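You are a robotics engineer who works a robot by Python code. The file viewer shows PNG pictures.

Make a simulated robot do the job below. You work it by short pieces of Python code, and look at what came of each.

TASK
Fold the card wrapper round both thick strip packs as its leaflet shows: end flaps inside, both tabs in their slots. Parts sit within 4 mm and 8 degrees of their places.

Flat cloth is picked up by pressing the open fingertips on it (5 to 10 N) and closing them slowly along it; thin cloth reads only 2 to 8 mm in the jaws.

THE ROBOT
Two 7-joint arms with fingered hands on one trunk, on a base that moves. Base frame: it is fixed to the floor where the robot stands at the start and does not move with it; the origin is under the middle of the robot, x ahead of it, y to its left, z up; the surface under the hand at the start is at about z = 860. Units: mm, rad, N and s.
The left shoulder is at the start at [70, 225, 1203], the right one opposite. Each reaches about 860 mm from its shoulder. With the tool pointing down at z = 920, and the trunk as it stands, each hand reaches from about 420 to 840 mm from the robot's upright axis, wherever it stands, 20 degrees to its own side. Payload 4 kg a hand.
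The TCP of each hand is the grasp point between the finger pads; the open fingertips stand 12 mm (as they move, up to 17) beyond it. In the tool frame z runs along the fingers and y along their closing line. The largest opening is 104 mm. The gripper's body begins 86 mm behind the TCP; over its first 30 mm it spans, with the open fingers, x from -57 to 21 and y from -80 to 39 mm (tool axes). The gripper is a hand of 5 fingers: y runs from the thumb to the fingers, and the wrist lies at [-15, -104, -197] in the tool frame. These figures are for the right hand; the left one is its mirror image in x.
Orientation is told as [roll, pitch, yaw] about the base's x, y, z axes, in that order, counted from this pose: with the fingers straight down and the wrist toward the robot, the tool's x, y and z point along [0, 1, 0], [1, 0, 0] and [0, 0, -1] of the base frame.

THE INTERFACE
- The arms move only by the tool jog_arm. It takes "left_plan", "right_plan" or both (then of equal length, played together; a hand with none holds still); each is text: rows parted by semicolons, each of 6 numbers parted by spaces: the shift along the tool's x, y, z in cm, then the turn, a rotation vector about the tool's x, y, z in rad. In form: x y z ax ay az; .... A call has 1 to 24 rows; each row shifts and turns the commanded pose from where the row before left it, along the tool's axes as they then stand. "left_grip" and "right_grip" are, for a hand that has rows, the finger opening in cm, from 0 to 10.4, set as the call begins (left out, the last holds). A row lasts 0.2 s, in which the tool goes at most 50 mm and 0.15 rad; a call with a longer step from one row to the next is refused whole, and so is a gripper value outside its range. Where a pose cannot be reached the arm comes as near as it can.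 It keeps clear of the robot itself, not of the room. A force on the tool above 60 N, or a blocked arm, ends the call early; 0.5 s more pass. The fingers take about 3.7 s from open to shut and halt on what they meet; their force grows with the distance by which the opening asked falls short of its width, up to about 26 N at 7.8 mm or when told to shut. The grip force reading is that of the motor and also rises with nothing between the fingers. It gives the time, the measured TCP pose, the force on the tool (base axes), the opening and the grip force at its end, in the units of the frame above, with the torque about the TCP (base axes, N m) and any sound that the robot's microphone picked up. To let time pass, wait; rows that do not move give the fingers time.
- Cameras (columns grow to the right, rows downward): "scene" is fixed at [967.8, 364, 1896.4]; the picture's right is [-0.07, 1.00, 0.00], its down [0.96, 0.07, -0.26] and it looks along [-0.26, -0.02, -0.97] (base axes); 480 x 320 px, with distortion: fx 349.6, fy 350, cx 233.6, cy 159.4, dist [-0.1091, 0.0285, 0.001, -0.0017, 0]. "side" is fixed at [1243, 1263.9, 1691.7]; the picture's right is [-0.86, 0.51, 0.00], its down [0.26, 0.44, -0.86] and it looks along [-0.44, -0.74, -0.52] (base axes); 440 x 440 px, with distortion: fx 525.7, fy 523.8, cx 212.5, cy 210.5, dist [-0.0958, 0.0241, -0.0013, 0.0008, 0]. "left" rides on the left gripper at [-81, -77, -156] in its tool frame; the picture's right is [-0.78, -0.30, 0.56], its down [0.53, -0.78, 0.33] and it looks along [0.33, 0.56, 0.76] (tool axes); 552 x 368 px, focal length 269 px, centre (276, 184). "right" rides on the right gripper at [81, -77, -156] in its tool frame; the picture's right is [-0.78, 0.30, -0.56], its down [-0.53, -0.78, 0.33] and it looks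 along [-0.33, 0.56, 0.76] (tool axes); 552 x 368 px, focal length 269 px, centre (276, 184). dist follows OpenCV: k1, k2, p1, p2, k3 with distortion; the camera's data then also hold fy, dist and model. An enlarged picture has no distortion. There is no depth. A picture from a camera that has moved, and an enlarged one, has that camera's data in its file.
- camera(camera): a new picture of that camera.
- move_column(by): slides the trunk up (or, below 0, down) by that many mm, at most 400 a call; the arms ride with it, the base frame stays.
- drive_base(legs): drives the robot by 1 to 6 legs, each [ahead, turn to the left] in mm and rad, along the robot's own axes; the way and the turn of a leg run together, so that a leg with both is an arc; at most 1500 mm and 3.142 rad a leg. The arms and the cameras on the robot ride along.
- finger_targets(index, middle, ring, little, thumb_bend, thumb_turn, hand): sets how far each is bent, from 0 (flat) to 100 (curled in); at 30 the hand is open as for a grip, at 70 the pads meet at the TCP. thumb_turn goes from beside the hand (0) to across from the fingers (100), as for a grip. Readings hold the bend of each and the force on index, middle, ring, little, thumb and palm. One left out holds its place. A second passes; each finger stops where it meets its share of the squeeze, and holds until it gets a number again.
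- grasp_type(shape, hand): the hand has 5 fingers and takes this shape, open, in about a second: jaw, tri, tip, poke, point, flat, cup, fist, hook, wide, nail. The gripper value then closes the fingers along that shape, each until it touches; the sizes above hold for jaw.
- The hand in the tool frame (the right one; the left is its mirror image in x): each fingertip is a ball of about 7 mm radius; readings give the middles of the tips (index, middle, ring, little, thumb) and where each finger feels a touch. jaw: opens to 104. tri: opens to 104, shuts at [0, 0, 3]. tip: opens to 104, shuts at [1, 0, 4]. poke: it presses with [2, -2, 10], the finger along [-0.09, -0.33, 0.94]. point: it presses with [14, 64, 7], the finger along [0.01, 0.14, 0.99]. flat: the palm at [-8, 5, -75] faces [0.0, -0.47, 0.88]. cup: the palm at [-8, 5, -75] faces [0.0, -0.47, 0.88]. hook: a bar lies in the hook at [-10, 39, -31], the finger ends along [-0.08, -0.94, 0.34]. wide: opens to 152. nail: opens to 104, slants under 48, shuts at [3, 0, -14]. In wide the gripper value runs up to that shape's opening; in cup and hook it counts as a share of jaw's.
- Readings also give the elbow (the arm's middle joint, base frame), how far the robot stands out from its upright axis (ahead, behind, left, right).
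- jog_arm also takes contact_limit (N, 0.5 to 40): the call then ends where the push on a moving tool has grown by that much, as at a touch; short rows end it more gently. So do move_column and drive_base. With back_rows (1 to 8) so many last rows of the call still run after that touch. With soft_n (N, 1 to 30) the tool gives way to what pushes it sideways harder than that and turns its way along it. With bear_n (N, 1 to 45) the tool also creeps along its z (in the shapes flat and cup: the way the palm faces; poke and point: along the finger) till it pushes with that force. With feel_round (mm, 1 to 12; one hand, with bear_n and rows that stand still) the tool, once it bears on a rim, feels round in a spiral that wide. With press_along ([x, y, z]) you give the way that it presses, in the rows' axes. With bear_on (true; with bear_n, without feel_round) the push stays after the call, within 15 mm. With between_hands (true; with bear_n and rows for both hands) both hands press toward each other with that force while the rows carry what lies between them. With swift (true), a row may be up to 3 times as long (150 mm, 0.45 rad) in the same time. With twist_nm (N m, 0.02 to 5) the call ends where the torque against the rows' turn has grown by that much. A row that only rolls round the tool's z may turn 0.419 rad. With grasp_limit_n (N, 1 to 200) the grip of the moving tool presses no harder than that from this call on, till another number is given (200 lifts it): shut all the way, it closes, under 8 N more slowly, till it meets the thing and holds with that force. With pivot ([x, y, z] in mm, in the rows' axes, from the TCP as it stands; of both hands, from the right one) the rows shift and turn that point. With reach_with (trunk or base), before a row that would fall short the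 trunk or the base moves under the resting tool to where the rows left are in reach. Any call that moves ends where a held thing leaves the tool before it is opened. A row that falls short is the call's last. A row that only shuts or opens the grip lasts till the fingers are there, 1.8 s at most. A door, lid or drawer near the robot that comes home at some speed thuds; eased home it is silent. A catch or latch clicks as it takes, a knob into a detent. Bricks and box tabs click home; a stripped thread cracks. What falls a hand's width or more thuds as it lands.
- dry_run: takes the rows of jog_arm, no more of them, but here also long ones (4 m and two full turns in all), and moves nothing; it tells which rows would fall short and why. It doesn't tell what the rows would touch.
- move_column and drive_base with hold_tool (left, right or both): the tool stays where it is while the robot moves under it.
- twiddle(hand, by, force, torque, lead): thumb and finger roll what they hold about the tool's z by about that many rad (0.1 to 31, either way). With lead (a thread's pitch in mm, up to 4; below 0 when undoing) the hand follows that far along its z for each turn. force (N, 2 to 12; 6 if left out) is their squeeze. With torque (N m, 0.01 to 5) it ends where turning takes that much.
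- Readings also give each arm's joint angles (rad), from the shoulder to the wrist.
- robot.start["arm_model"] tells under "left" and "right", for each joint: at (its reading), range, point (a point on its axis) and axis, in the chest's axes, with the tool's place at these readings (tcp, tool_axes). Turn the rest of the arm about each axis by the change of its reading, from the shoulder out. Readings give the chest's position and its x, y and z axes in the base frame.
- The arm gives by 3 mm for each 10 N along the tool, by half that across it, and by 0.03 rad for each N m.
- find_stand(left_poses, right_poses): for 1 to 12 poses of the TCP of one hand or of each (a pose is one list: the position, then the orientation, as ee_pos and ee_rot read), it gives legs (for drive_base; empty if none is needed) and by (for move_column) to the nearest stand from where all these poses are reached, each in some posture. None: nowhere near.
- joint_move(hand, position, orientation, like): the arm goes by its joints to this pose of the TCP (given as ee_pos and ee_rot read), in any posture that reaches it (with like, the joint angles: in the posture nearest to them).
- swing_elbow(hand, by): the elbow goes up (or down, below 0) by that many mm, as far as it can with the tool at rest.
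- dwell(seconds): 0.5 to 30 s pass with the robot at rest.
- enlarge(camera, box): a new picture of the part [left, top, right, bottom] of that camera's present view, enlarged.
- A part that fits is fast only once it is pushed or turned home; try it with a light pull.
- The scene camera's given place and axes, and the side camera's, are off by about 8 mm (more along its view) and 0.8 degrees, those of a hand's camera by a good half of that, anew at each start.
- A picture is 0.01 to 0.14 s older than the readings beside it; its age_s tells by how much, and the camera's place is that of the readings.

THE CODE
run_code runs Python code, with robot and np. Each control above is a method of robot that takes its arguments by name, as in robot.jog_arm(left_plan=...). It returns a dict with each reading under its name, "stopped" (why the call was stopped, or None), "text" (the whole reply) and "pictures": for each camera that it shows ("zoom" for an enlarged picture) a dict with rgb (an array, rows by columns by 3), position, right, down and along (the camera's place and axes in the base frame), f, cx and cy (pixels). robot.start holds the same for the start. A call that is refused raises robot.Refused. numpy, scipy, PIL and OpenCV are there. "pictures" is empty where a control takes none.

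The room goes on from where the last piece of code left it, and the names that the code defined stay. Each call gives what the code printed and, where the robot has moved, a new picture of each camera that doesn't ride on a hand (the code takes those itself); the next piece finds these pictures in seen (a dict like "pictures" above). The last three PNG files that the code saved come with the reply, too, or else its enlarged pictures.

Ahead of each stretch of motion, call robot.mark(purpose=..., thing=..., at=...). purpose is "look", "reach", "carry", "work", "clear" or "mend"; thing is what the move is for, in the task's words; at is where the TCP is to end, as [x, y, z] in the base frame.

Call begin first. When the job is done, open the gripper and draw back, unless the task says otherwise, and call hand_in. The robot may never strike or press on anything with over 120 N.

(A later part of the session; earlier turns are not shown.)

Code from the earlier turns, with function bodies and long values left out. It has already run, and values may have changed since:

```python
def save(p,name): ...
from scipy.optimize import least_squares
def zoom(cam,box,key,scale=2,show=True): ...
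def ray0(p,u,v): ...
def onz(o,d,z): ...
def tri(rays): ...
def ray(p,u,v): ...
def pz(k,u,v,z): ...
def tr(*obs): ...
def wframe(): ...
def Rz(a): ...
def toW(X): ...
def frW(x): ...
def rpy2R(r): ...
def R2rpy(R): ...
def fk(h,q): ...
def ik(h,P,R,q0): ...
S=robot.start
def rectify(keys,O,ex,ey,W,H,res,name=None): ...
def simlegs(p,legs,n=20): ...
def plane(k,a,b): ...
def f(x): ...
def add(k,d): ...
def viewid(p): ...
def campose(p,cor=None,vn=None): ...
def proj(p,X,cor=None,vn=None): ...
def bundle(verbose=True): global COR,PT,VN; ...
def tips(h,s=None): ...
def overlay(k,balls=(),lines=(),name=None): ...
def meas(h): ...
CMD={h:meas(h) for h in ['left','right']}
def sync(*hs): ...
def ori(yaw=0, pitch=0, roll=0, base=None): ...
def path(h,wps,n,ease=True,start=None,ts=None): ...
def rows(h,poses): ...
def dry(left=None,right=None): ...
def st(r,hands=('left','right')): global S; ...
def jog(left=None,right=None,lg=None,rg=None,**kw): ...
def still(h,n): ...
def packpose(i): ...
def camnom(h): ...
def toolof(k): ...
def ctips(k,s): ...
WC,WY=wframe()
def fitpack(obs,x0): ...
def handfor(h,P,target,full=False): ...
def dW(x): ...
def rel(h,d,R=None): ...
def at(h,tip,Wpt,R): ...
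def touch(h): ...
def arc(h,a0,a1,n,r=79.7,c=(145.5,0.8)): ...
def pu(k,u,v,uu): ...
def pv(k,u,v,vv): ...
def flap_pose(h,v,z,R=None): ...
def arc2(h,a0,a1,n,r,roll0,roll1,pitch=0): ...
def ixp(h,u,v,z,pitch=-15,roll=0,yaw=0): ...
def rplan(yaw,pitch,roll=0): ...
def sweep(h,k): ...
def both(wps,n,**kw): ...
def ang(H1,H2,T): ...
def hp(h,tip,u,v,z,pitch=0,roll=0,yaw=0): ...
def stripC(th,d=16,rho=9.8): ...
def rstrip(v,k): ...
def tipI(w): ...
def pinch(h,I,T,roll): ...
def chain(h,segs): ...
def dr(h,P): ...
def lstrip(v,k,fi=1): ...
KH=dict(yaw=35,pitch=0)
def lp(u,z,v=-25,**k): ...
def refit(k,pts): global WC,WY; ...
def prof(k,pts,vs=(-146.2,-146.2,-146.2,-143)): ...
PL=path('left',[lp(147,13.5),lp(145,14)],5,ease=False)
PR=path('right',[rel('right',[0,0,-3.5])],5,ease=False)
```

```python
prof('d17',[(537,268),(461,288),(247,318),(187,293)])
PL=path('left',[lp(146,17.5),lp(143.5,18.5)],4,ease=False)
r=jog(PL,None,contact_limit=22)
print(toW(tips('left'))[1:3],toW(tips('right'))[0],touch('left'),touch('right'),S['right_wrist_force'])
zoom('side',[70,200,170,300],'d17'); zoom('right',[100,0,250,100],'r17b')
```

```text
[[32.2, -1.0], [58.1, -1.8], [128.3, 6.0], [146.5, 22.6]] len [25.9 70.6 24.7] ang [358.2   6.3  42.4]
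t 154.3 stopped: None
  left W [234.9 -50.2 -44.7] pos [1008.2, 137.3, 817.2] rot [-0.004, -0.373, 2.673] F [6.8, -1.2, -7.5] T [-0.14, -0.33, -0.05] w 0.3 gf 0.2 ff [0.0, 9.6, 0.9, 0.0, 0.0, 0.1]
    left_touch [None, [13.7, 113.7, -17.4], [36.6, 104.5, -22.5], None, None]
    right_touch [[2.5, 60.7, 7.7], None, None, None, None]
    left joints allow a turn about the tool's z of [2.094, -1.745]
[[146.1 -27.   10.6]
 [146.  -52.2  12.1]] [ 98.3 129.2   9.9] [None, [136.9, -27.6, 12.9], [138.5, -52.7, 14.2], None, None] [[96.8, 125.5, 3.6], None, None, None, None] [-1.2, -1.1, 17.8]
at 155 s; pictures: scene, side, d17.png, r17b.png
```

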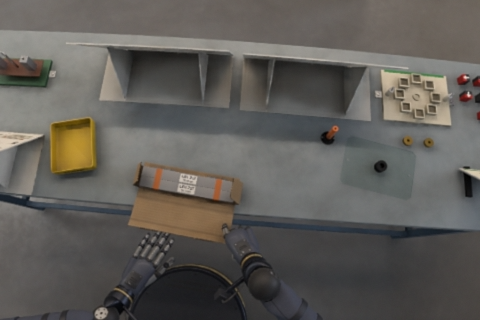

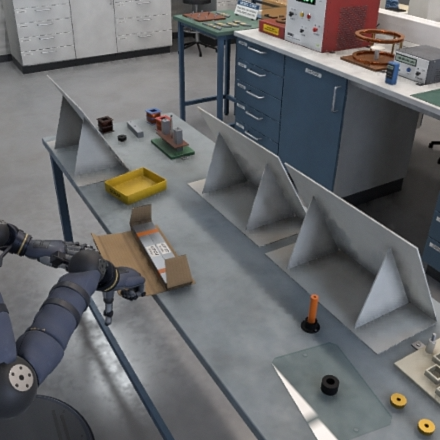

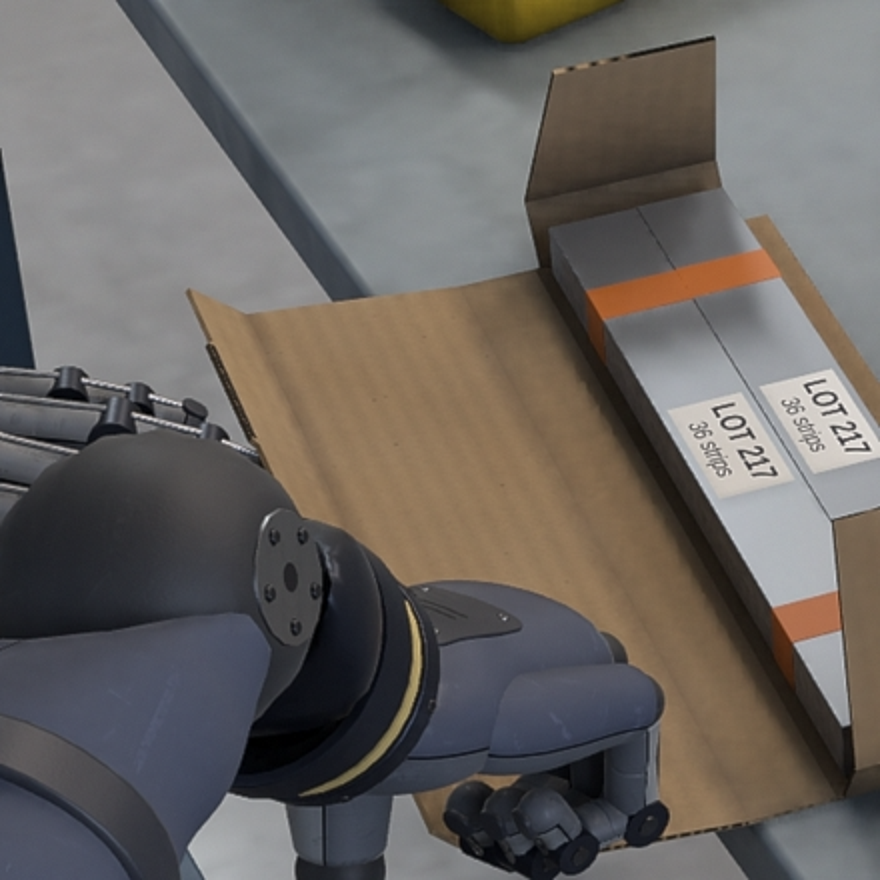

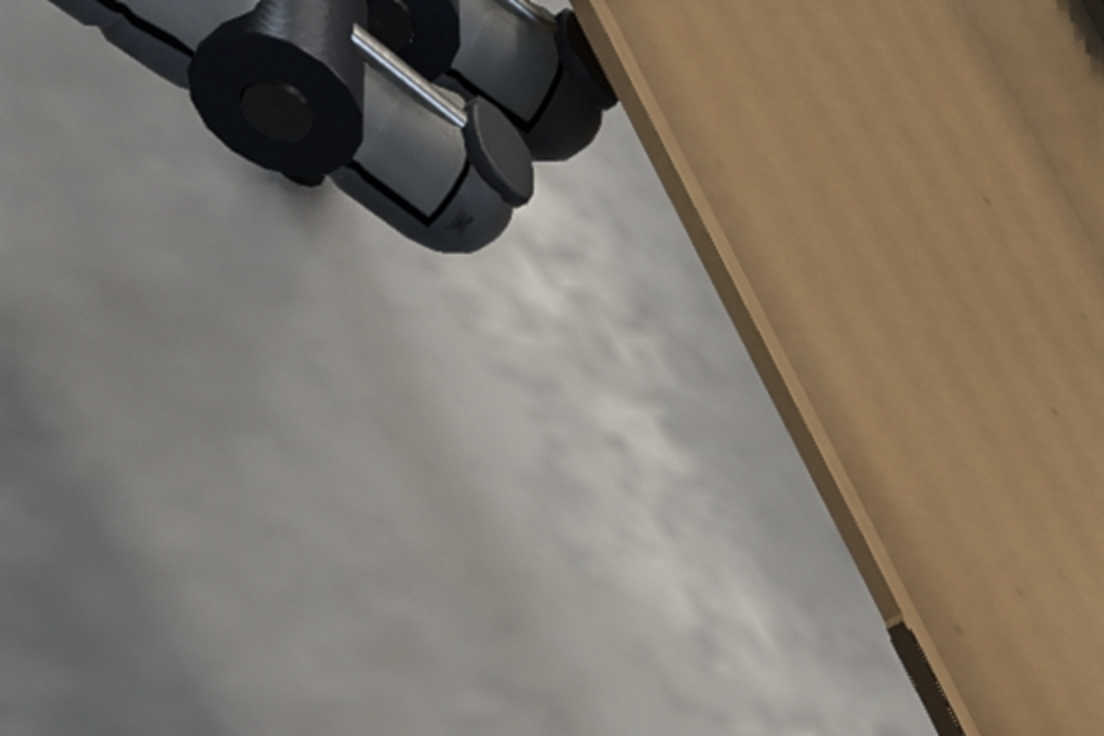

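```python
PL=path('left',[lp(149,18.5),lp(148,15.5)],4,ease=False)
PR=still('right',2)+path('right',[rel('right',[0,0,1.5])],2,ease=False)
r=jog(PL,PR)
print(toW(tips('left'))[1:3],toW(tips('right'))[0],touch('left'),touch('right'))
zoom('side',[70,200,170,300],'d17'); zoom('right',[100,0,250,100],'r17b')
```

```text
t 158.2 stopped: None
  left W [238.5 -47.9 -45.1] pos [1012.1, 139.2, 816.8] rot [-0.002, -0.377, 2.675] F [4.1, -1.2, -6.4] T [-0.13, -0.32, -0.03] w 0.3 gf 0.0 ff [0.1, 7.9, 0.0, 0.0, 0.1, 0.1]
  right W [144.1 164.8   8.1] pos [940.5, 360.6, 870.0] rot [-0.001, -0.042, -2.598] F [-2.5, -2.3, 13.7] T [-0.5, 0.75, 0.02] w 95.9 gf 0.0 ff [14.6, 0.1, 0.1, 0.1, 0.0, 0.0]
    left_touch [None, [15.4, 116.4, -21.8], None, None, None]
    right_touch [[1.6, 60.7, 6.3], None, None, None, None]
    left joints allow a turn about the tool's z of [2.094, -1.745]
    right joints allow a turn about the tool's z of [0.175, -0.175]
[[147.9 -24.6  15. ]
 [150.9 -50.3  13. ]] [ 98.5 129.8   9.3] [None, [139.3, -26.9, 18.0], None, None, None] [[96.5, 126.7, 4.4], None, None, None, None]
at 159 s; pictures: scene, side, d17.png, r17b.png
```

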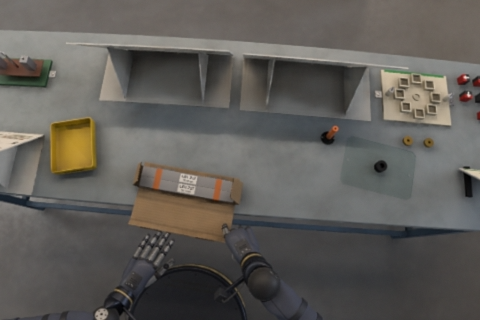

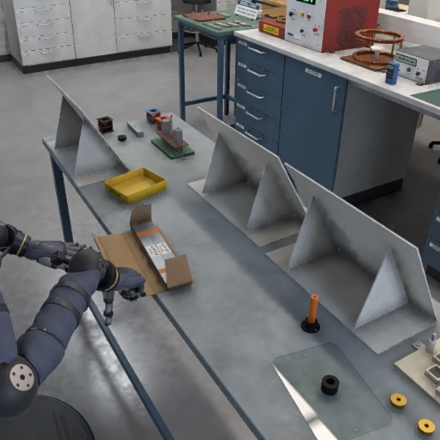

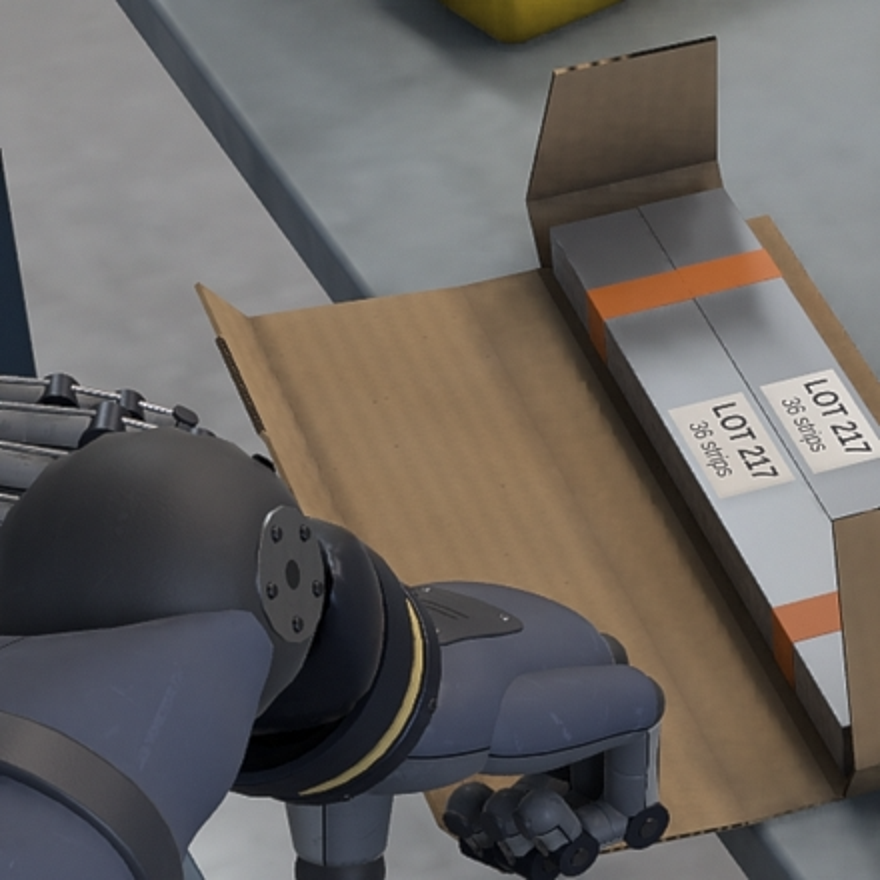

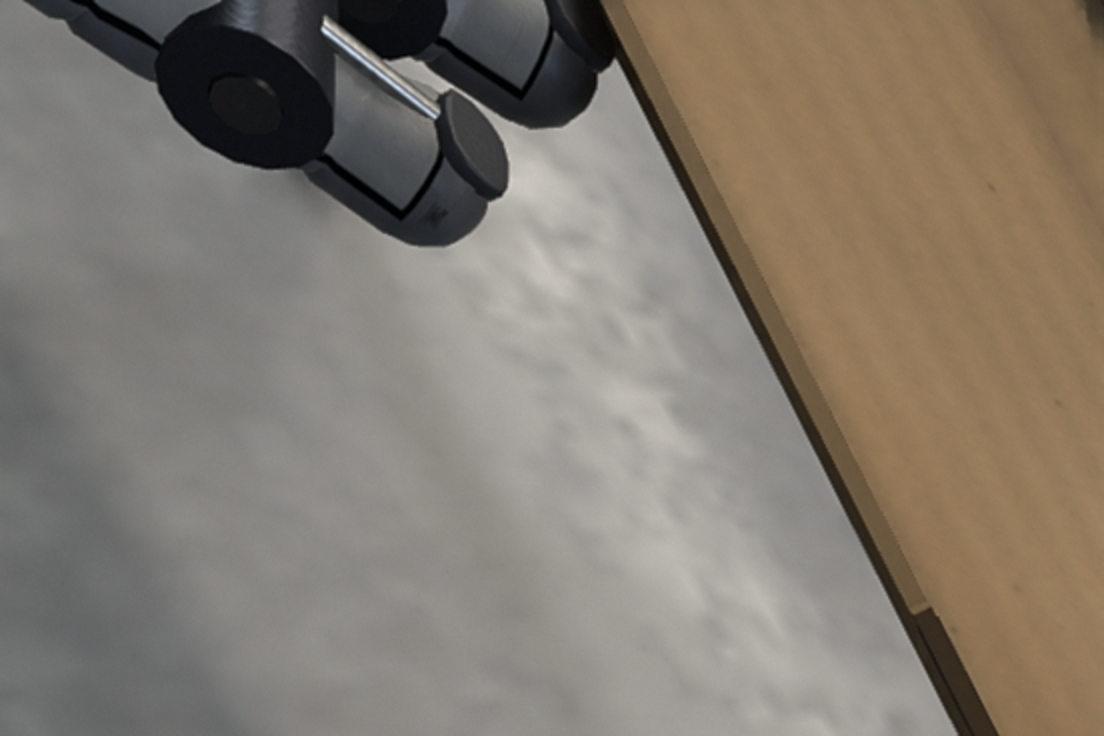

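```python
PL=path('left',[lp(144,16.5),lp(139.5,16.5)],4,ease=False)
PR=still('right',1)+path('right',[rel('right',[0,0,2.5])],3,ease=False)
r=jog(PL,PR)
print(toW(tips('left'))[1:3],toW(tips('right'))[0],touch('left'),touch('right'))
zoom('side',[70,200,170,300],'d17'); zoom('right',[100,0,250,100],'r17b')
```

```text
t 161.1 stopped: None
  left W [226.8 -48.2 -41. ] pos [1000.4, 140.1, 820.9] rot [0.002, -0.394, 2.672] F [4.5, -1.7, 0.8] T [0.1, 0.25, 0.12] w 0.3 gf 0.0 ff [0.0, 0.0, 3.8, 0.0, 0.0, 0.0]
  right W [144.8 166.1   6.2] pos [941.3, 361.8, 868.1] rot [-0.003, -0.026, -2.6] F [-3.0, -1.7, 7.8] T [-0.27, 0.44, 0.02] w 97.1 gf 0.1 ff [8.2, 0.0, 0.0, 0.0, 0.1, 0.0]
    left_touch [None, None, [36.9, 103.3, -20.9], None, None]
    right_touch [[2.0, 57.4, 8.5], None, None, None, None]
    left joints allow a turn about the tool's z of [2.094, -1.745]
    right joints allow a turn about the tool's z of [0.175, -0.175]
[[135.1 -26.2  29.1]
 [141.3 -49.3  17.4]] [100.3 133.    4.9] [None, None, [132.1, -51.5, 18.0], None, None] [[100.0, 129.8, -0.8], None, None, None, None]
at 162 s; pictures: scene, side, d17.png, r17b.png
```

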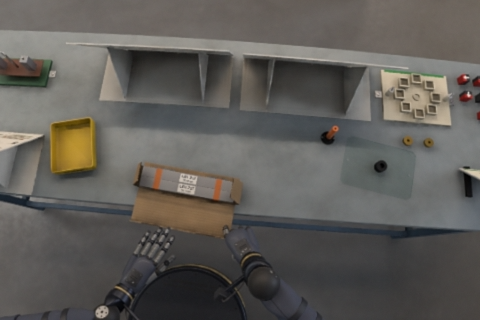

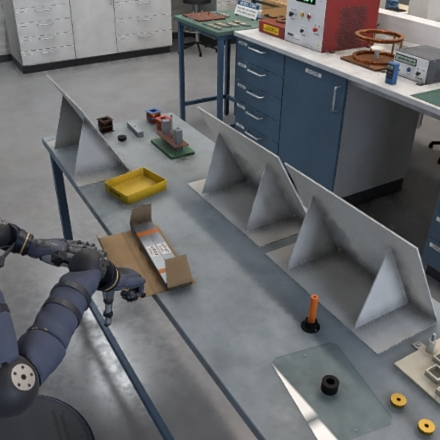

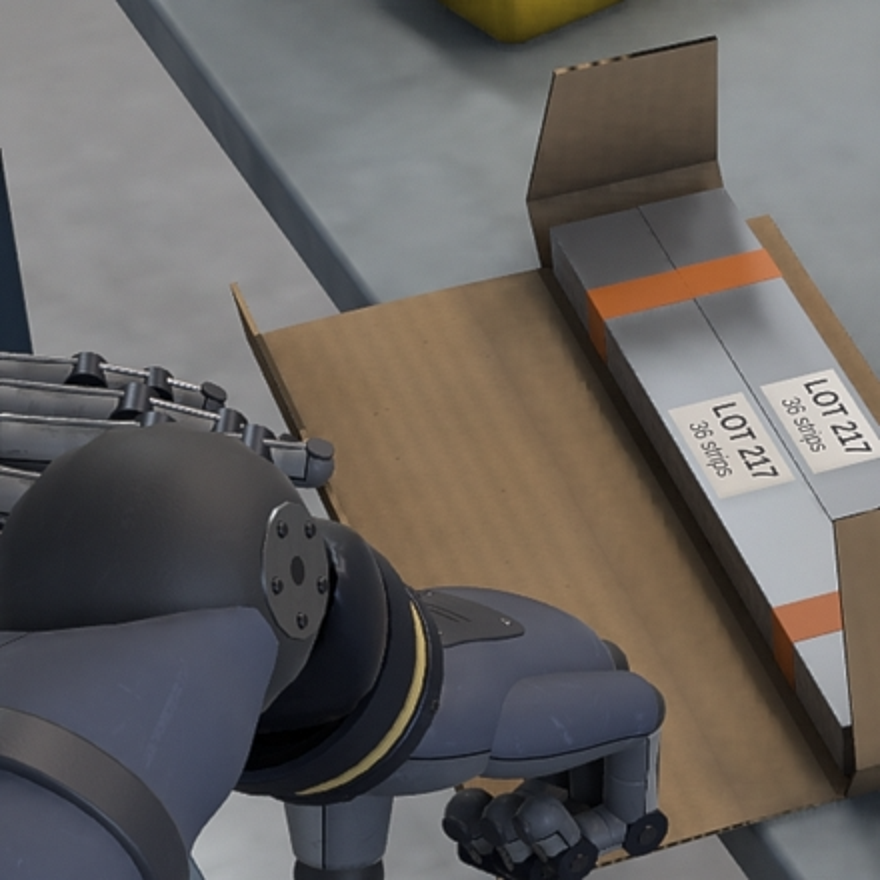

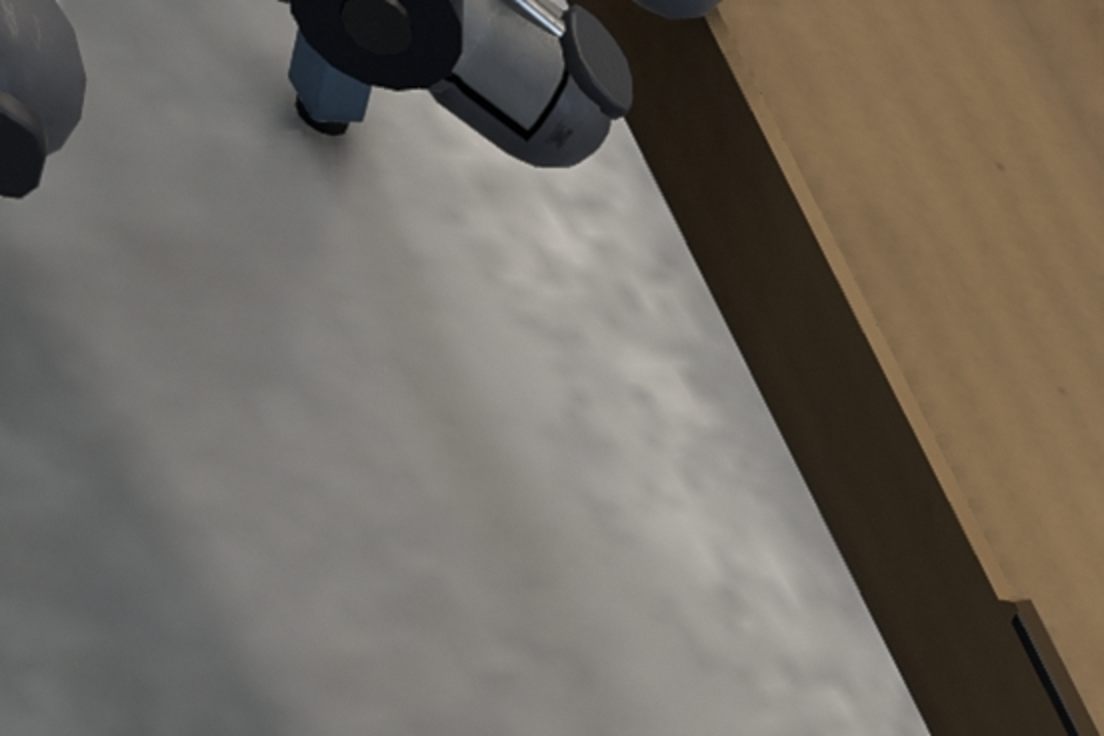

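```python
prof('d17',[(538,268),(461,288),(260,335),(234,283)])
PL=path('left',[lp(136,13),lp(131,11.5),lp(126,10)],6,ease=False)
PR=path('right',[rel('right',[0,0,3])],6,ease=False)
r=jog(PL,PR)
print(toW(tips('left'))[1:3],toW(tips('right'))[0],touch('left'),touch('right'))
zoom('side',[70,200,170,300],'d17'); zoom('right',[100,0,400,200],'r17');zoom('scene',[110,145,270,252],'s18')
```

```text
[[31.8, -1.0], [58.1, -1.8], [124.9, -1.6], [131.5, 22.3]] len [26.2 66.8 24.8] ang [358.4   0.1  74.6]
t 163.9 stopped: None
  left W [213.  -45.5 -43.9] pos [987.0, 144.2, 818.0] rot [0.003, -0.415, 2.668] F [3.1, -0.1, 4.7] T [0.19, 0.56, -0.04] w 0.3 gf 0.1 ff [0.0, 6.8, 0.0, 0.0, 0.0, 0.0]
  right W [146.7 168.3   6.9] pos [943.4, 363.8, 868.8] rot [0.0, -0.013, -2.599] F [-2.3, -0.8, 5.0] T [-0.18, 0.25, 0.0] w 97.3 gf 0.0 ff [4.8, 0.0, 0.1, 0.0, 0.0, 0.0]
    left_touch [None, [10.9, 110.8, -15.2], None, None, None]
    right_touch [[2.9, 55.2, 10.1], None, None, None, None]
    left joints allow a turn about the tool's z of [1.92, -1.745]
    right joints allow a turn about the tool's z of [0.175, -0.175]
[[126.4 -23.9  15.7]
 [126.9 -46.8  17.6]] [107.9 137.6   2. ] [None, [120.3, -21.3, 14.7], None, None, None] [[104.3, 132.6, -2.5], None, None, None, None]
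at 165 s; pictures: scene, side, d17.png, r17.png, s18.png
```

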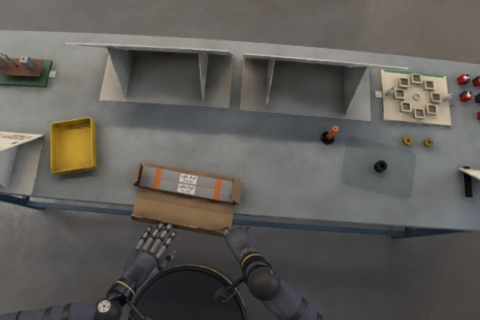

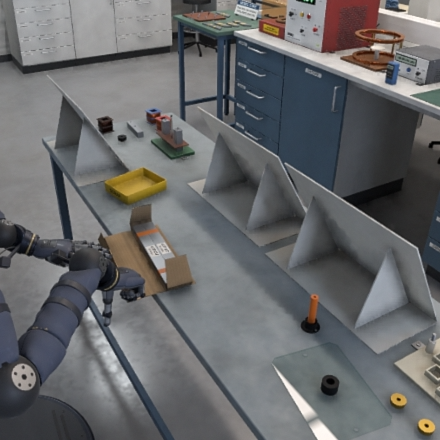

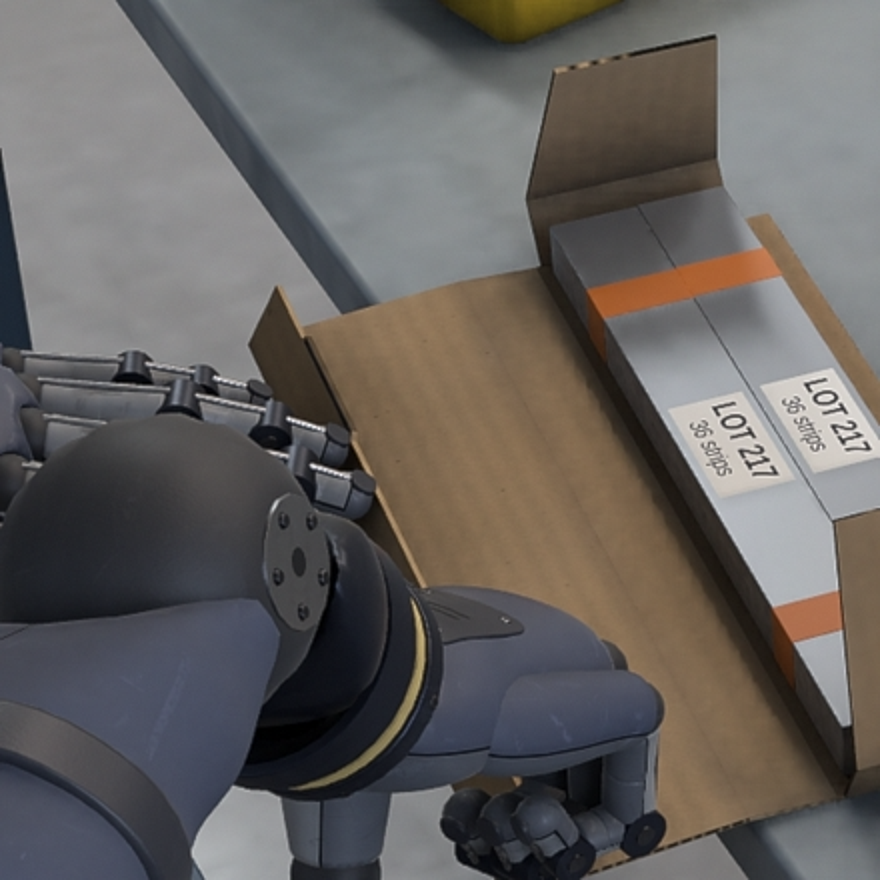

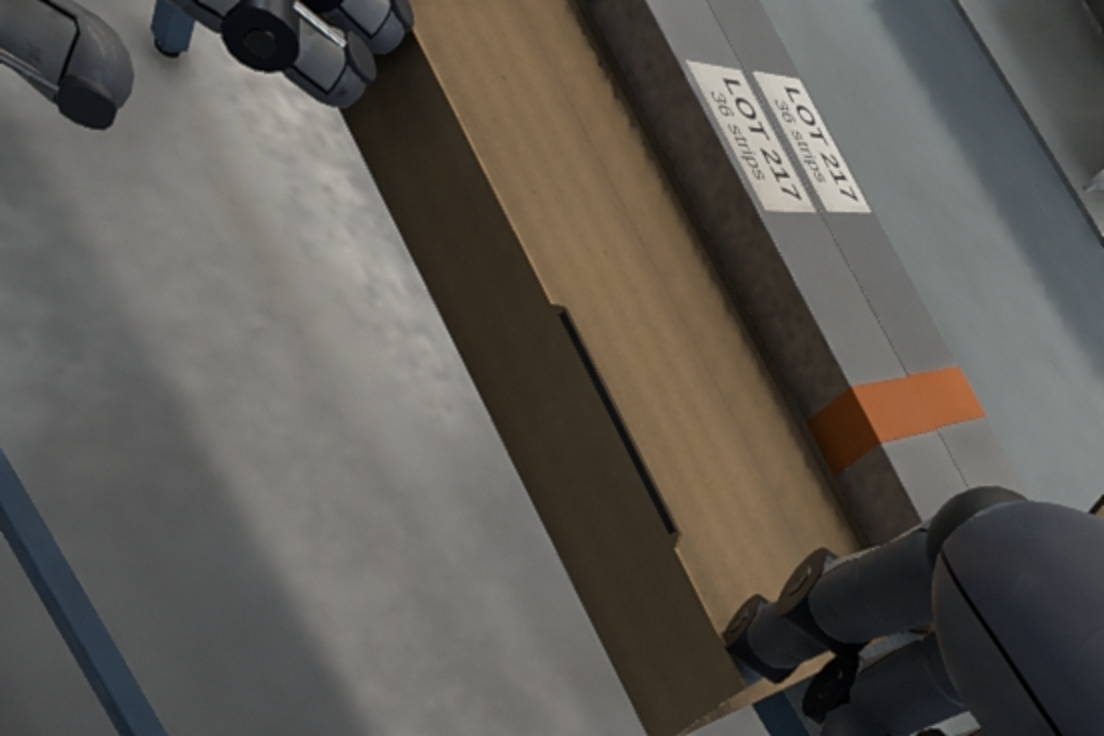

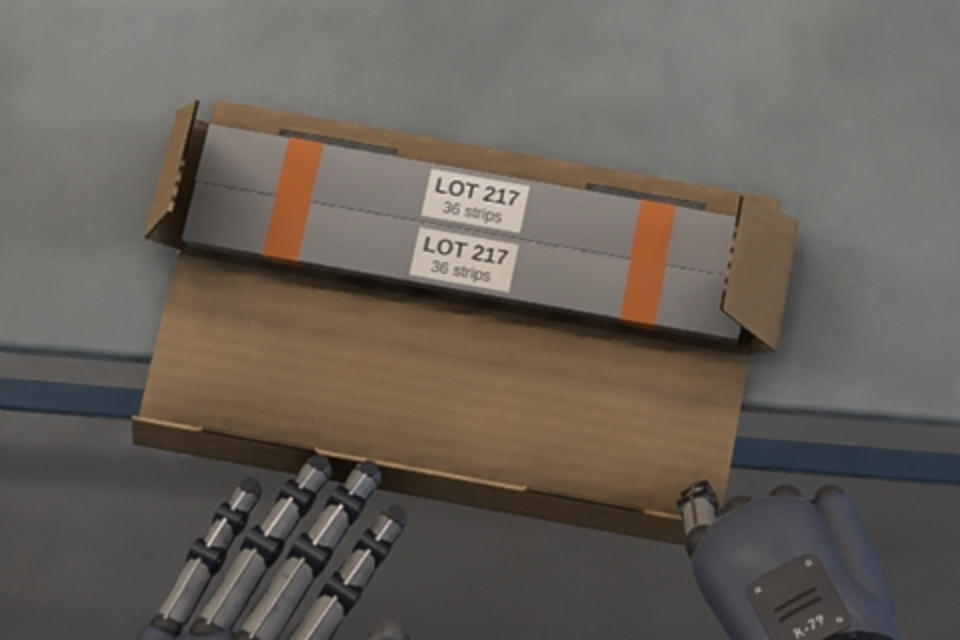

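```python
REF=[(-45.5,-145.6,0),(-45.4,146.4,0),(-29.6,-141.4,18),(30.6,-140.2,18),(-27,-26.6,18),(27.5,24.3,18)]
refit('s18',list(zip([(218,100),(778,199),(209,123),(181,240),(431,167),(509,293)],REF)))
prof('d17',[(539,267),(461,288),(250,345),(278,286)])
robot.mark(purpose='reach',thing='back wall and lid of the wrapper',at=[float(x) for x in lp(102,-17,-45)[0]])
PL=path('left',[lp(145,12),lp(160,0,-30),lp(152,-20,-35),lp(102,-19,-45)],12)
RW=pinch('right',[-28,185,28],[85,178,58],30)[0]
PR=path('right',[hp('right',tipI(104),98,134,8,**KH),hp('right',tipI(104),90,150,45,**KH),hp('right',tipI(104),45,195,50,yaw=18,pitch=6,roll=-12),RW],12,ts=[.15,.35,.68,1])
print(dr('left',PL),dr('right',PR))
r=jog(PL,PR)
print(toW(tips('left'))[1:3],toW(tips('right'))[::4],S['right_joint angles'])
zoom('side',[70,200,210,340],'d19'); zoom('right',[100,100,400,300],'r19')
```

```text
frame shift [-1.3  1.   0. ] turn -0.45 res [ 0.2 -0.3  0.2 -0.   0.   0.  -0.2  0.4  0.3  0.2 -0.5 -0.2]
[[34.1, -0.3], [60.6, -1.4], [130.9, -4.5], [120.2, 17.4]] len [26.6 70.3 24.4] ang [357.5 357.5 116. ]
every row is in reach every row is in reach
Traceback (most recent call last):
  File "code79", line 9, in <module>
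    r=jog(PL,PR)
  File "code27", line 50, in jog
    r=robot.jog_arm(**kw); st(r,hs)
Refused: row 9 steps farther than a row can; nothing moved
at 165 s; pictures: scene, side
```

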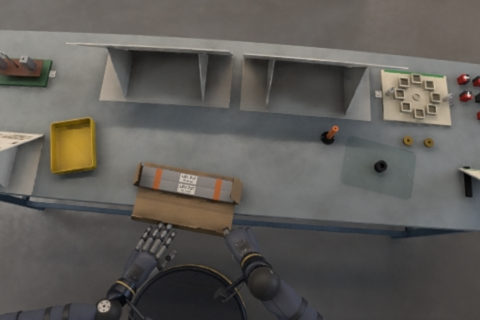

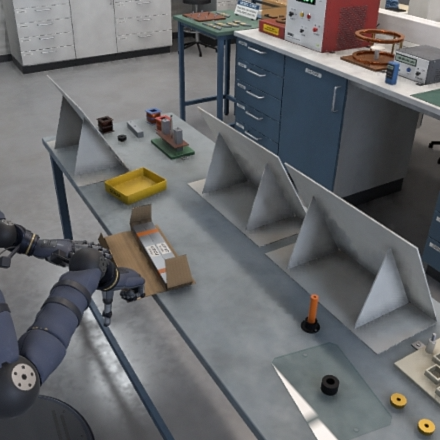

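```python
PL=path('left',[lp(145,12),lp(160,0,-30),lp(152,-20,-35),lp(102,-19,-45)],18)
PR=path('right',[hp('right',tipI(104),98,134,8,**KH),hp('right',tipI(104),90,150,45,**KH),hp('right',tipI(104),45,195,50,yaw=18,pitch=6,roll=-12),RW],18,ts=[.12,.28,.6,1])
r=jog(PL,PR)
print(toW(tips('left'))[1:3],toW(tips('right'))[::4],S['right_joint angles'])
zoom('side',[70,200,210,340],'d19'); zoom('right',[100,100,400,300],'r19')
```

```text
t 170.8 stopped: None
  left W [189.  -67.4 -78. ] pos [958.9, 124.6, 783.9] rot [0.001, -0.39, 2.667] F [-0.3, 0.0, 0.9] T [0.02, -0.02, -0.01] w 0.3 gf 0.0 ff [0.1, 0.0, 0.4, 0.0, 0.1, 0.0]
  right W [ 27.3 183.6  43.7] pos [826.5, 392.3, 905.6] rot [0.525, 0.259, 2.97] F [-0.1, 0.9, 0.5] T [-0.02, -0.01, 0.01] w 93.7 gf 0.1 ff [0.0, 0.0, 0.0, 0.1, 0.1, 0.0]
    left_touch [None, None, [33.3, 77.3, -56.6], None, None]
    left joints allow a turn about the tool's z of [1.745, -1.92]
    right joints allow a turn about the tool's z of [5.585, -0.524]
[[101.4 -44.4 -23. ]
 [102.3 -69.5 -19.1]] [[-29.  186.1  27.4]
 [ 85.3 179.1  57.4]] [0.302, 0.724, -0.496, 1.899, -2.288, 1.164, -2.234]
at 171 s; pictures: scene, side, d19.png, r19.png
```

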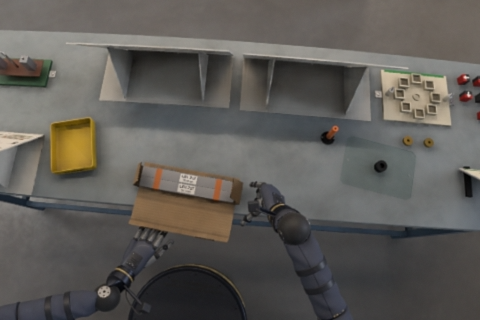

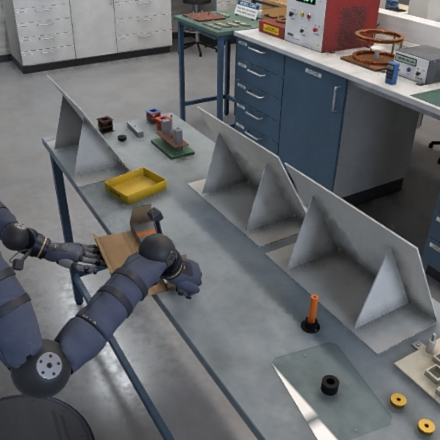

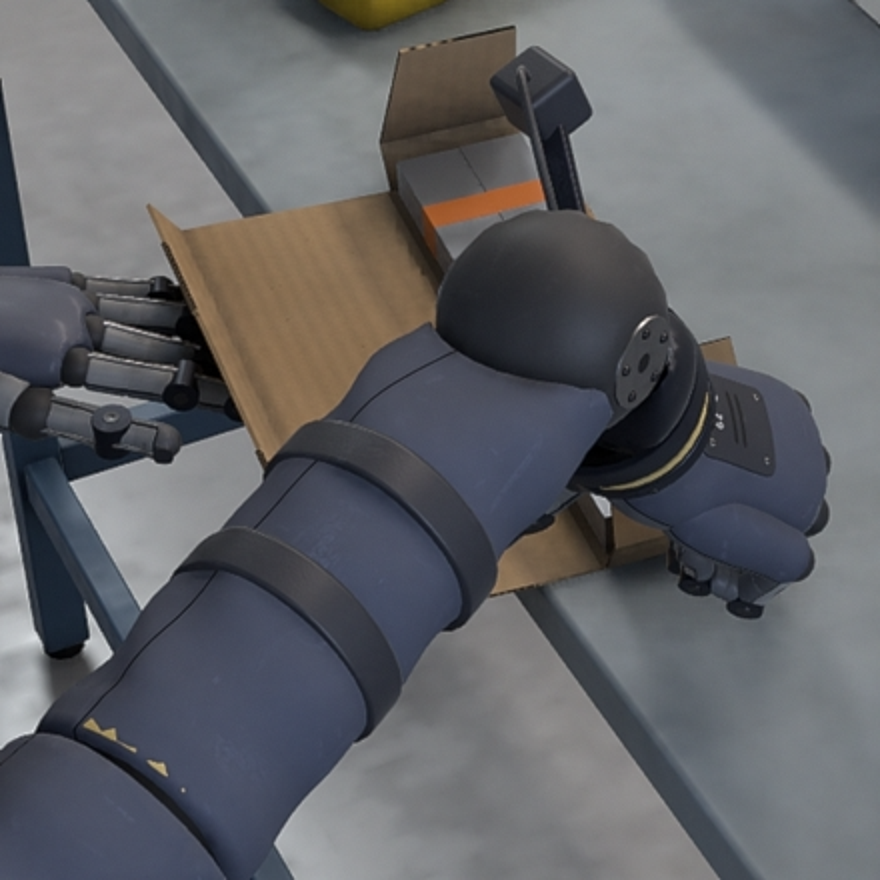

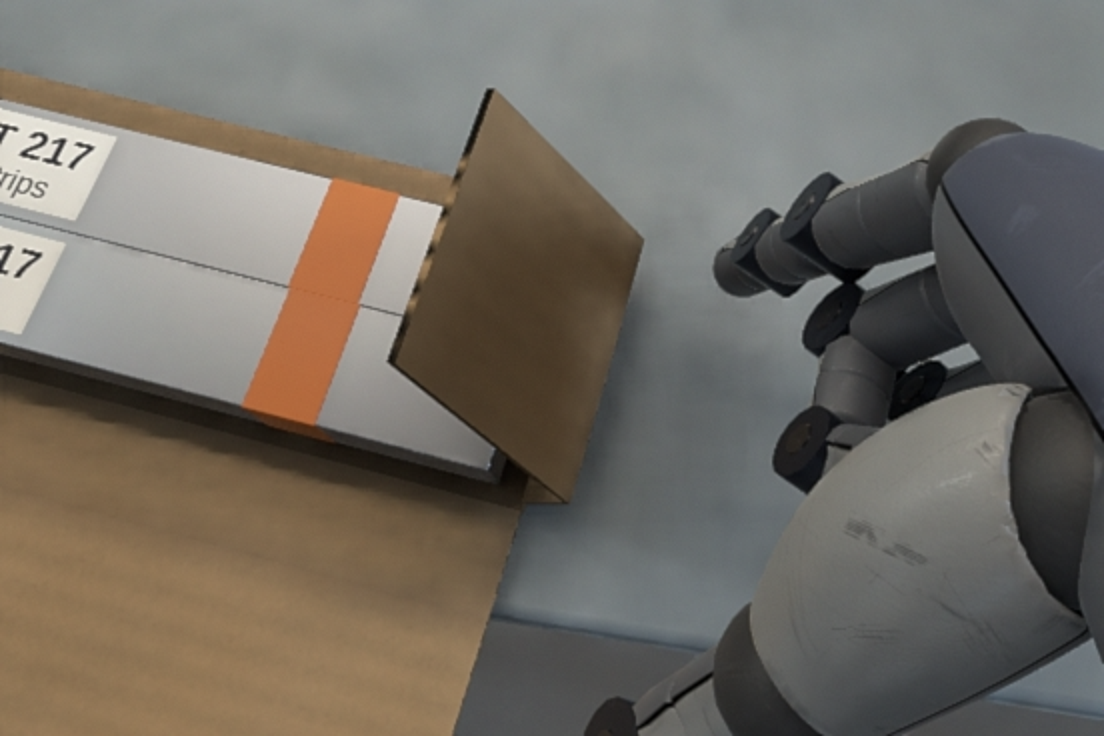

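```python
prof('d19',[(390,191),(335,204),(182,232),(148,205)])
sync('left')
robot.mark(purpose='work',thing='back wall, folded upright',at=[float(x) for x in lp(47,57,-45)[0]])
PL=path('left',[lp(99,-2,-45),lp(92,24,-45),lp(73,46,-45,pitch=-18),lp(47,57,-45,pitch=-15)],12)
r=jog(PL,None)
print(toW(tips('left'))[1:3],touch('left'))
zoom('side',[90,185,210,305],'d20'); zoom('right',[100,120,400,320],'r20');zoom('scene',[110,145,270,252],'s20')
```

```text
[[33.5, -1.1], [59.7, -1.2], [130.5, 2.7], [144.3, 23.1]] len [26.2 70.8 24.6] ang [359.7   3.2  55.8]
t 174.1 stopped: None
  left W [143.  -70.6   9.3] pos [912.9, 126.6, 871.2] rot [-0.004, -0.258, 2.66] F [1.6, -0.3, -0.3] T [-0.02, 0.04, 0.02] w 0.3 gf 0.0 ff [0.0, 0.1, 1.8, 0.0, 0.1, 0.0]
    left_touch [None, None, [37.9, 107.2, -25.2], None, None]
    left joints allow a turn about the tool's z of [1.396, -1.745]
[[ 49.6 -44.8  51.9]
 [ 47.5 -70.1  58.5]] [None, None, [38.6, -71.0, 60.9], None, None]
at 175 s; pictures: scene, side, d20.png, r20.png, s20.png
```

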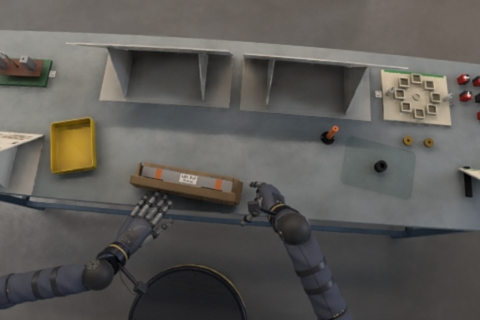

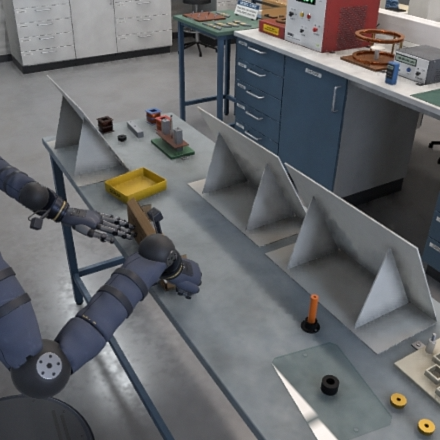

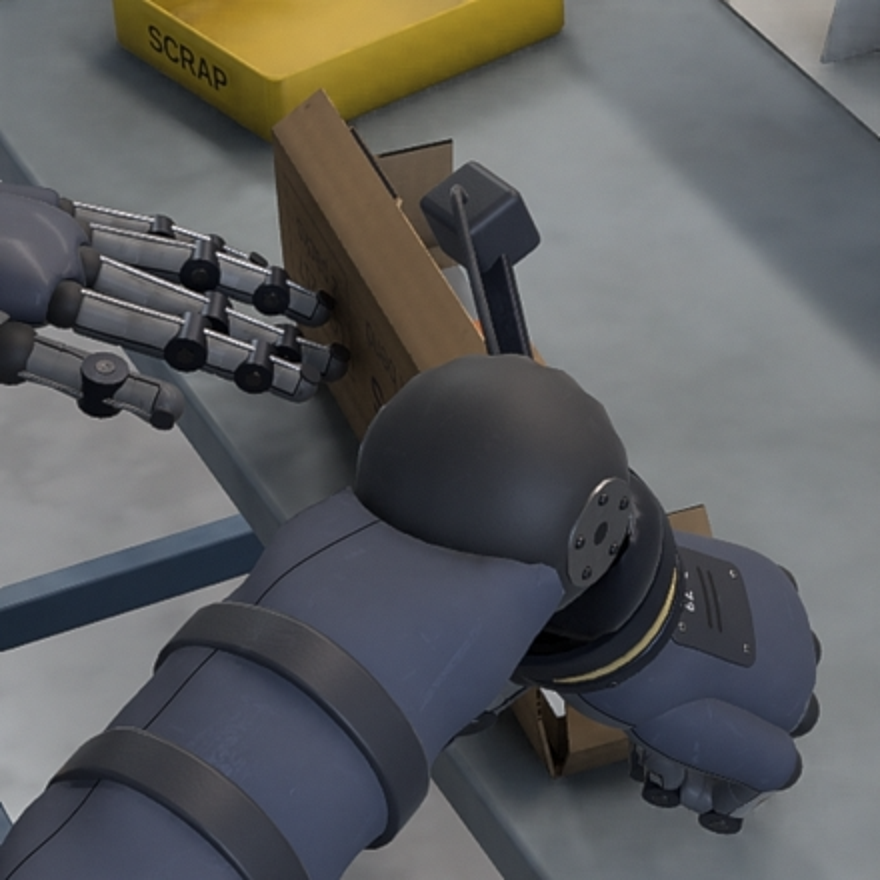

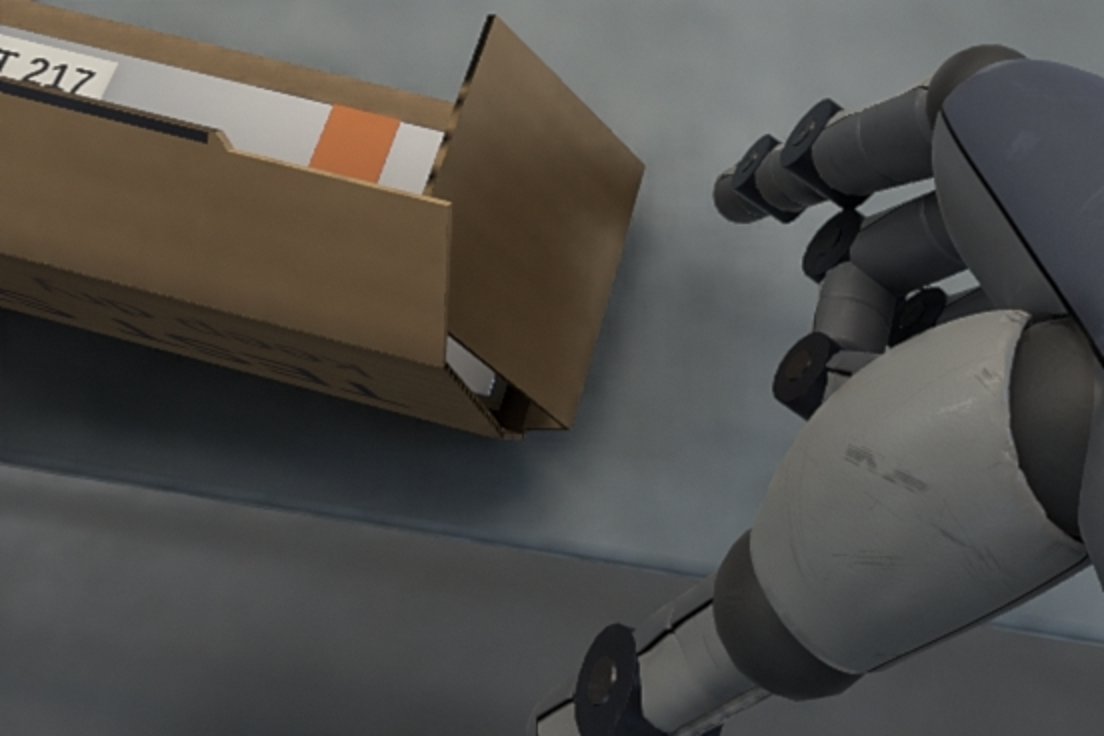

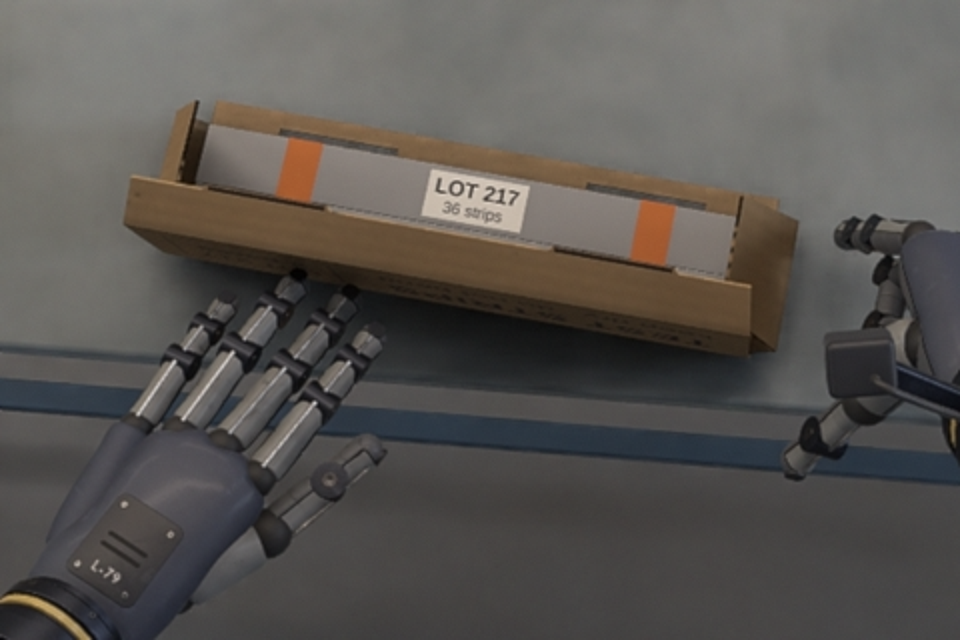

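```python
print(WC, np.degrees(WY))
print(tips('right')); print(tips('left'))
zoom('side',[60,170,240,350],'d21',True)
zoom('scene',[110,145,270,252],'s21',True)
zoom('right',[0,0,552,368],'r21',True)
```

```text
[778.7 212.9 861.9] -6.468279056593453
[[772.  400.6 891.1]
 [826.4 424.  942.9]
 [833.9 440.5 943.6]
 [838.5 453.3 943.4]
 [884.7 380.6 921.1]]
[[841.1 176.6 919. ]
 [822.9 162.8 913.8]
 [818.  137.9 920.4]
 [830.3 108.2 925.4]
 [893.7 182.1 931.1]]
at 177 s; pictures: d21.png, s21.png, r21.png
```

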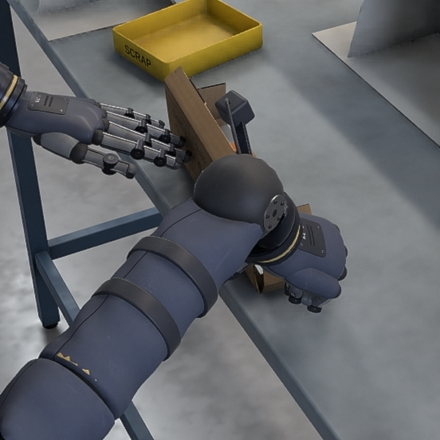

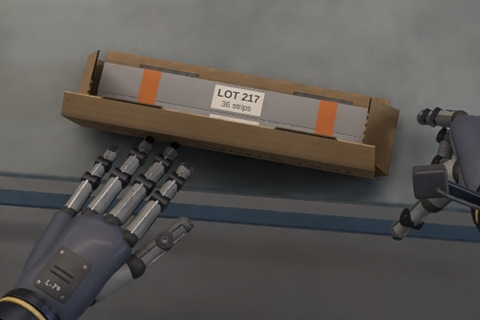

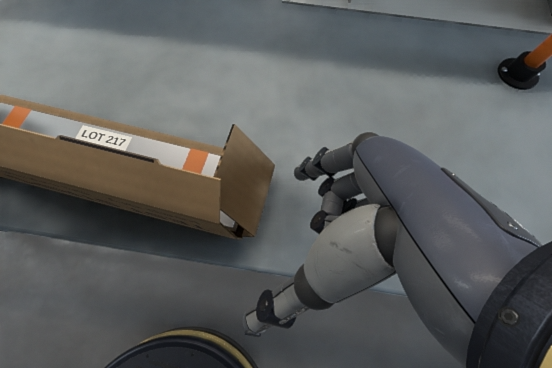

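```python
p1,w1=pinch('right',[-20,171,16],[62,156,55],30)
p2,w2=pinch('right',[-20,151,16],[55,137,55],30)
print(w1,w2)
robot.mark(purpose='work',thing='right end wall and flap of the card wrapper',at=[float(x) for x in p2[0]])
P=path('right',[p1,p2],10,ts=[1,2])
print(dr('right',P))
r=jog(right=P,rg=w2)
print([toW(t).round(1) for t in tips('right')], touch('right'), touch('left'))
zoom('right',[100,60,400,260],'r22')
zoom('scene',[110,145,270,252],'s22')
zoom('side',[90,185,210,305],'d22')
```

```text
77.43260291874833 71.08547134724768
every row is in reach
t 179.8 stopped: None
  right W [ 15.7 145.5  37.3] pos [810.7, 355.7, 899.2] rot [0.527, 0.477, 2.841] F [1.6, 2.9, 0.4] T [0.08, -0.05, -0.11] w 73.0 gf 0.1 ff [2.9, 0.0, 0.0, 0.1, 0.1, 0.0]
    left_touch [None, [13.9, 116.8, -23.2], None, None, None]
    right_touch [[2.2, 48.2, 11.3], None, None, None, None]
    right joints allow a turn about the tool's z of [2.618, -0.698]
[array([-21.2, 151.8,  13.9]), array([  8.3, 179.3,  71.3]), array([ 15.1, 195.6,  72. ]), array([ 18.7, 209.3,  71.9]), array([ 53.8, 136.1,  54.5])] [[-23.9, 145.3, 7.5], None, None, None, None] [None, [37.8, -44.7, 61.2], None, None, None]
at 180 s; pictures: scene, side, r22.png, s22.png, d22.png
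```

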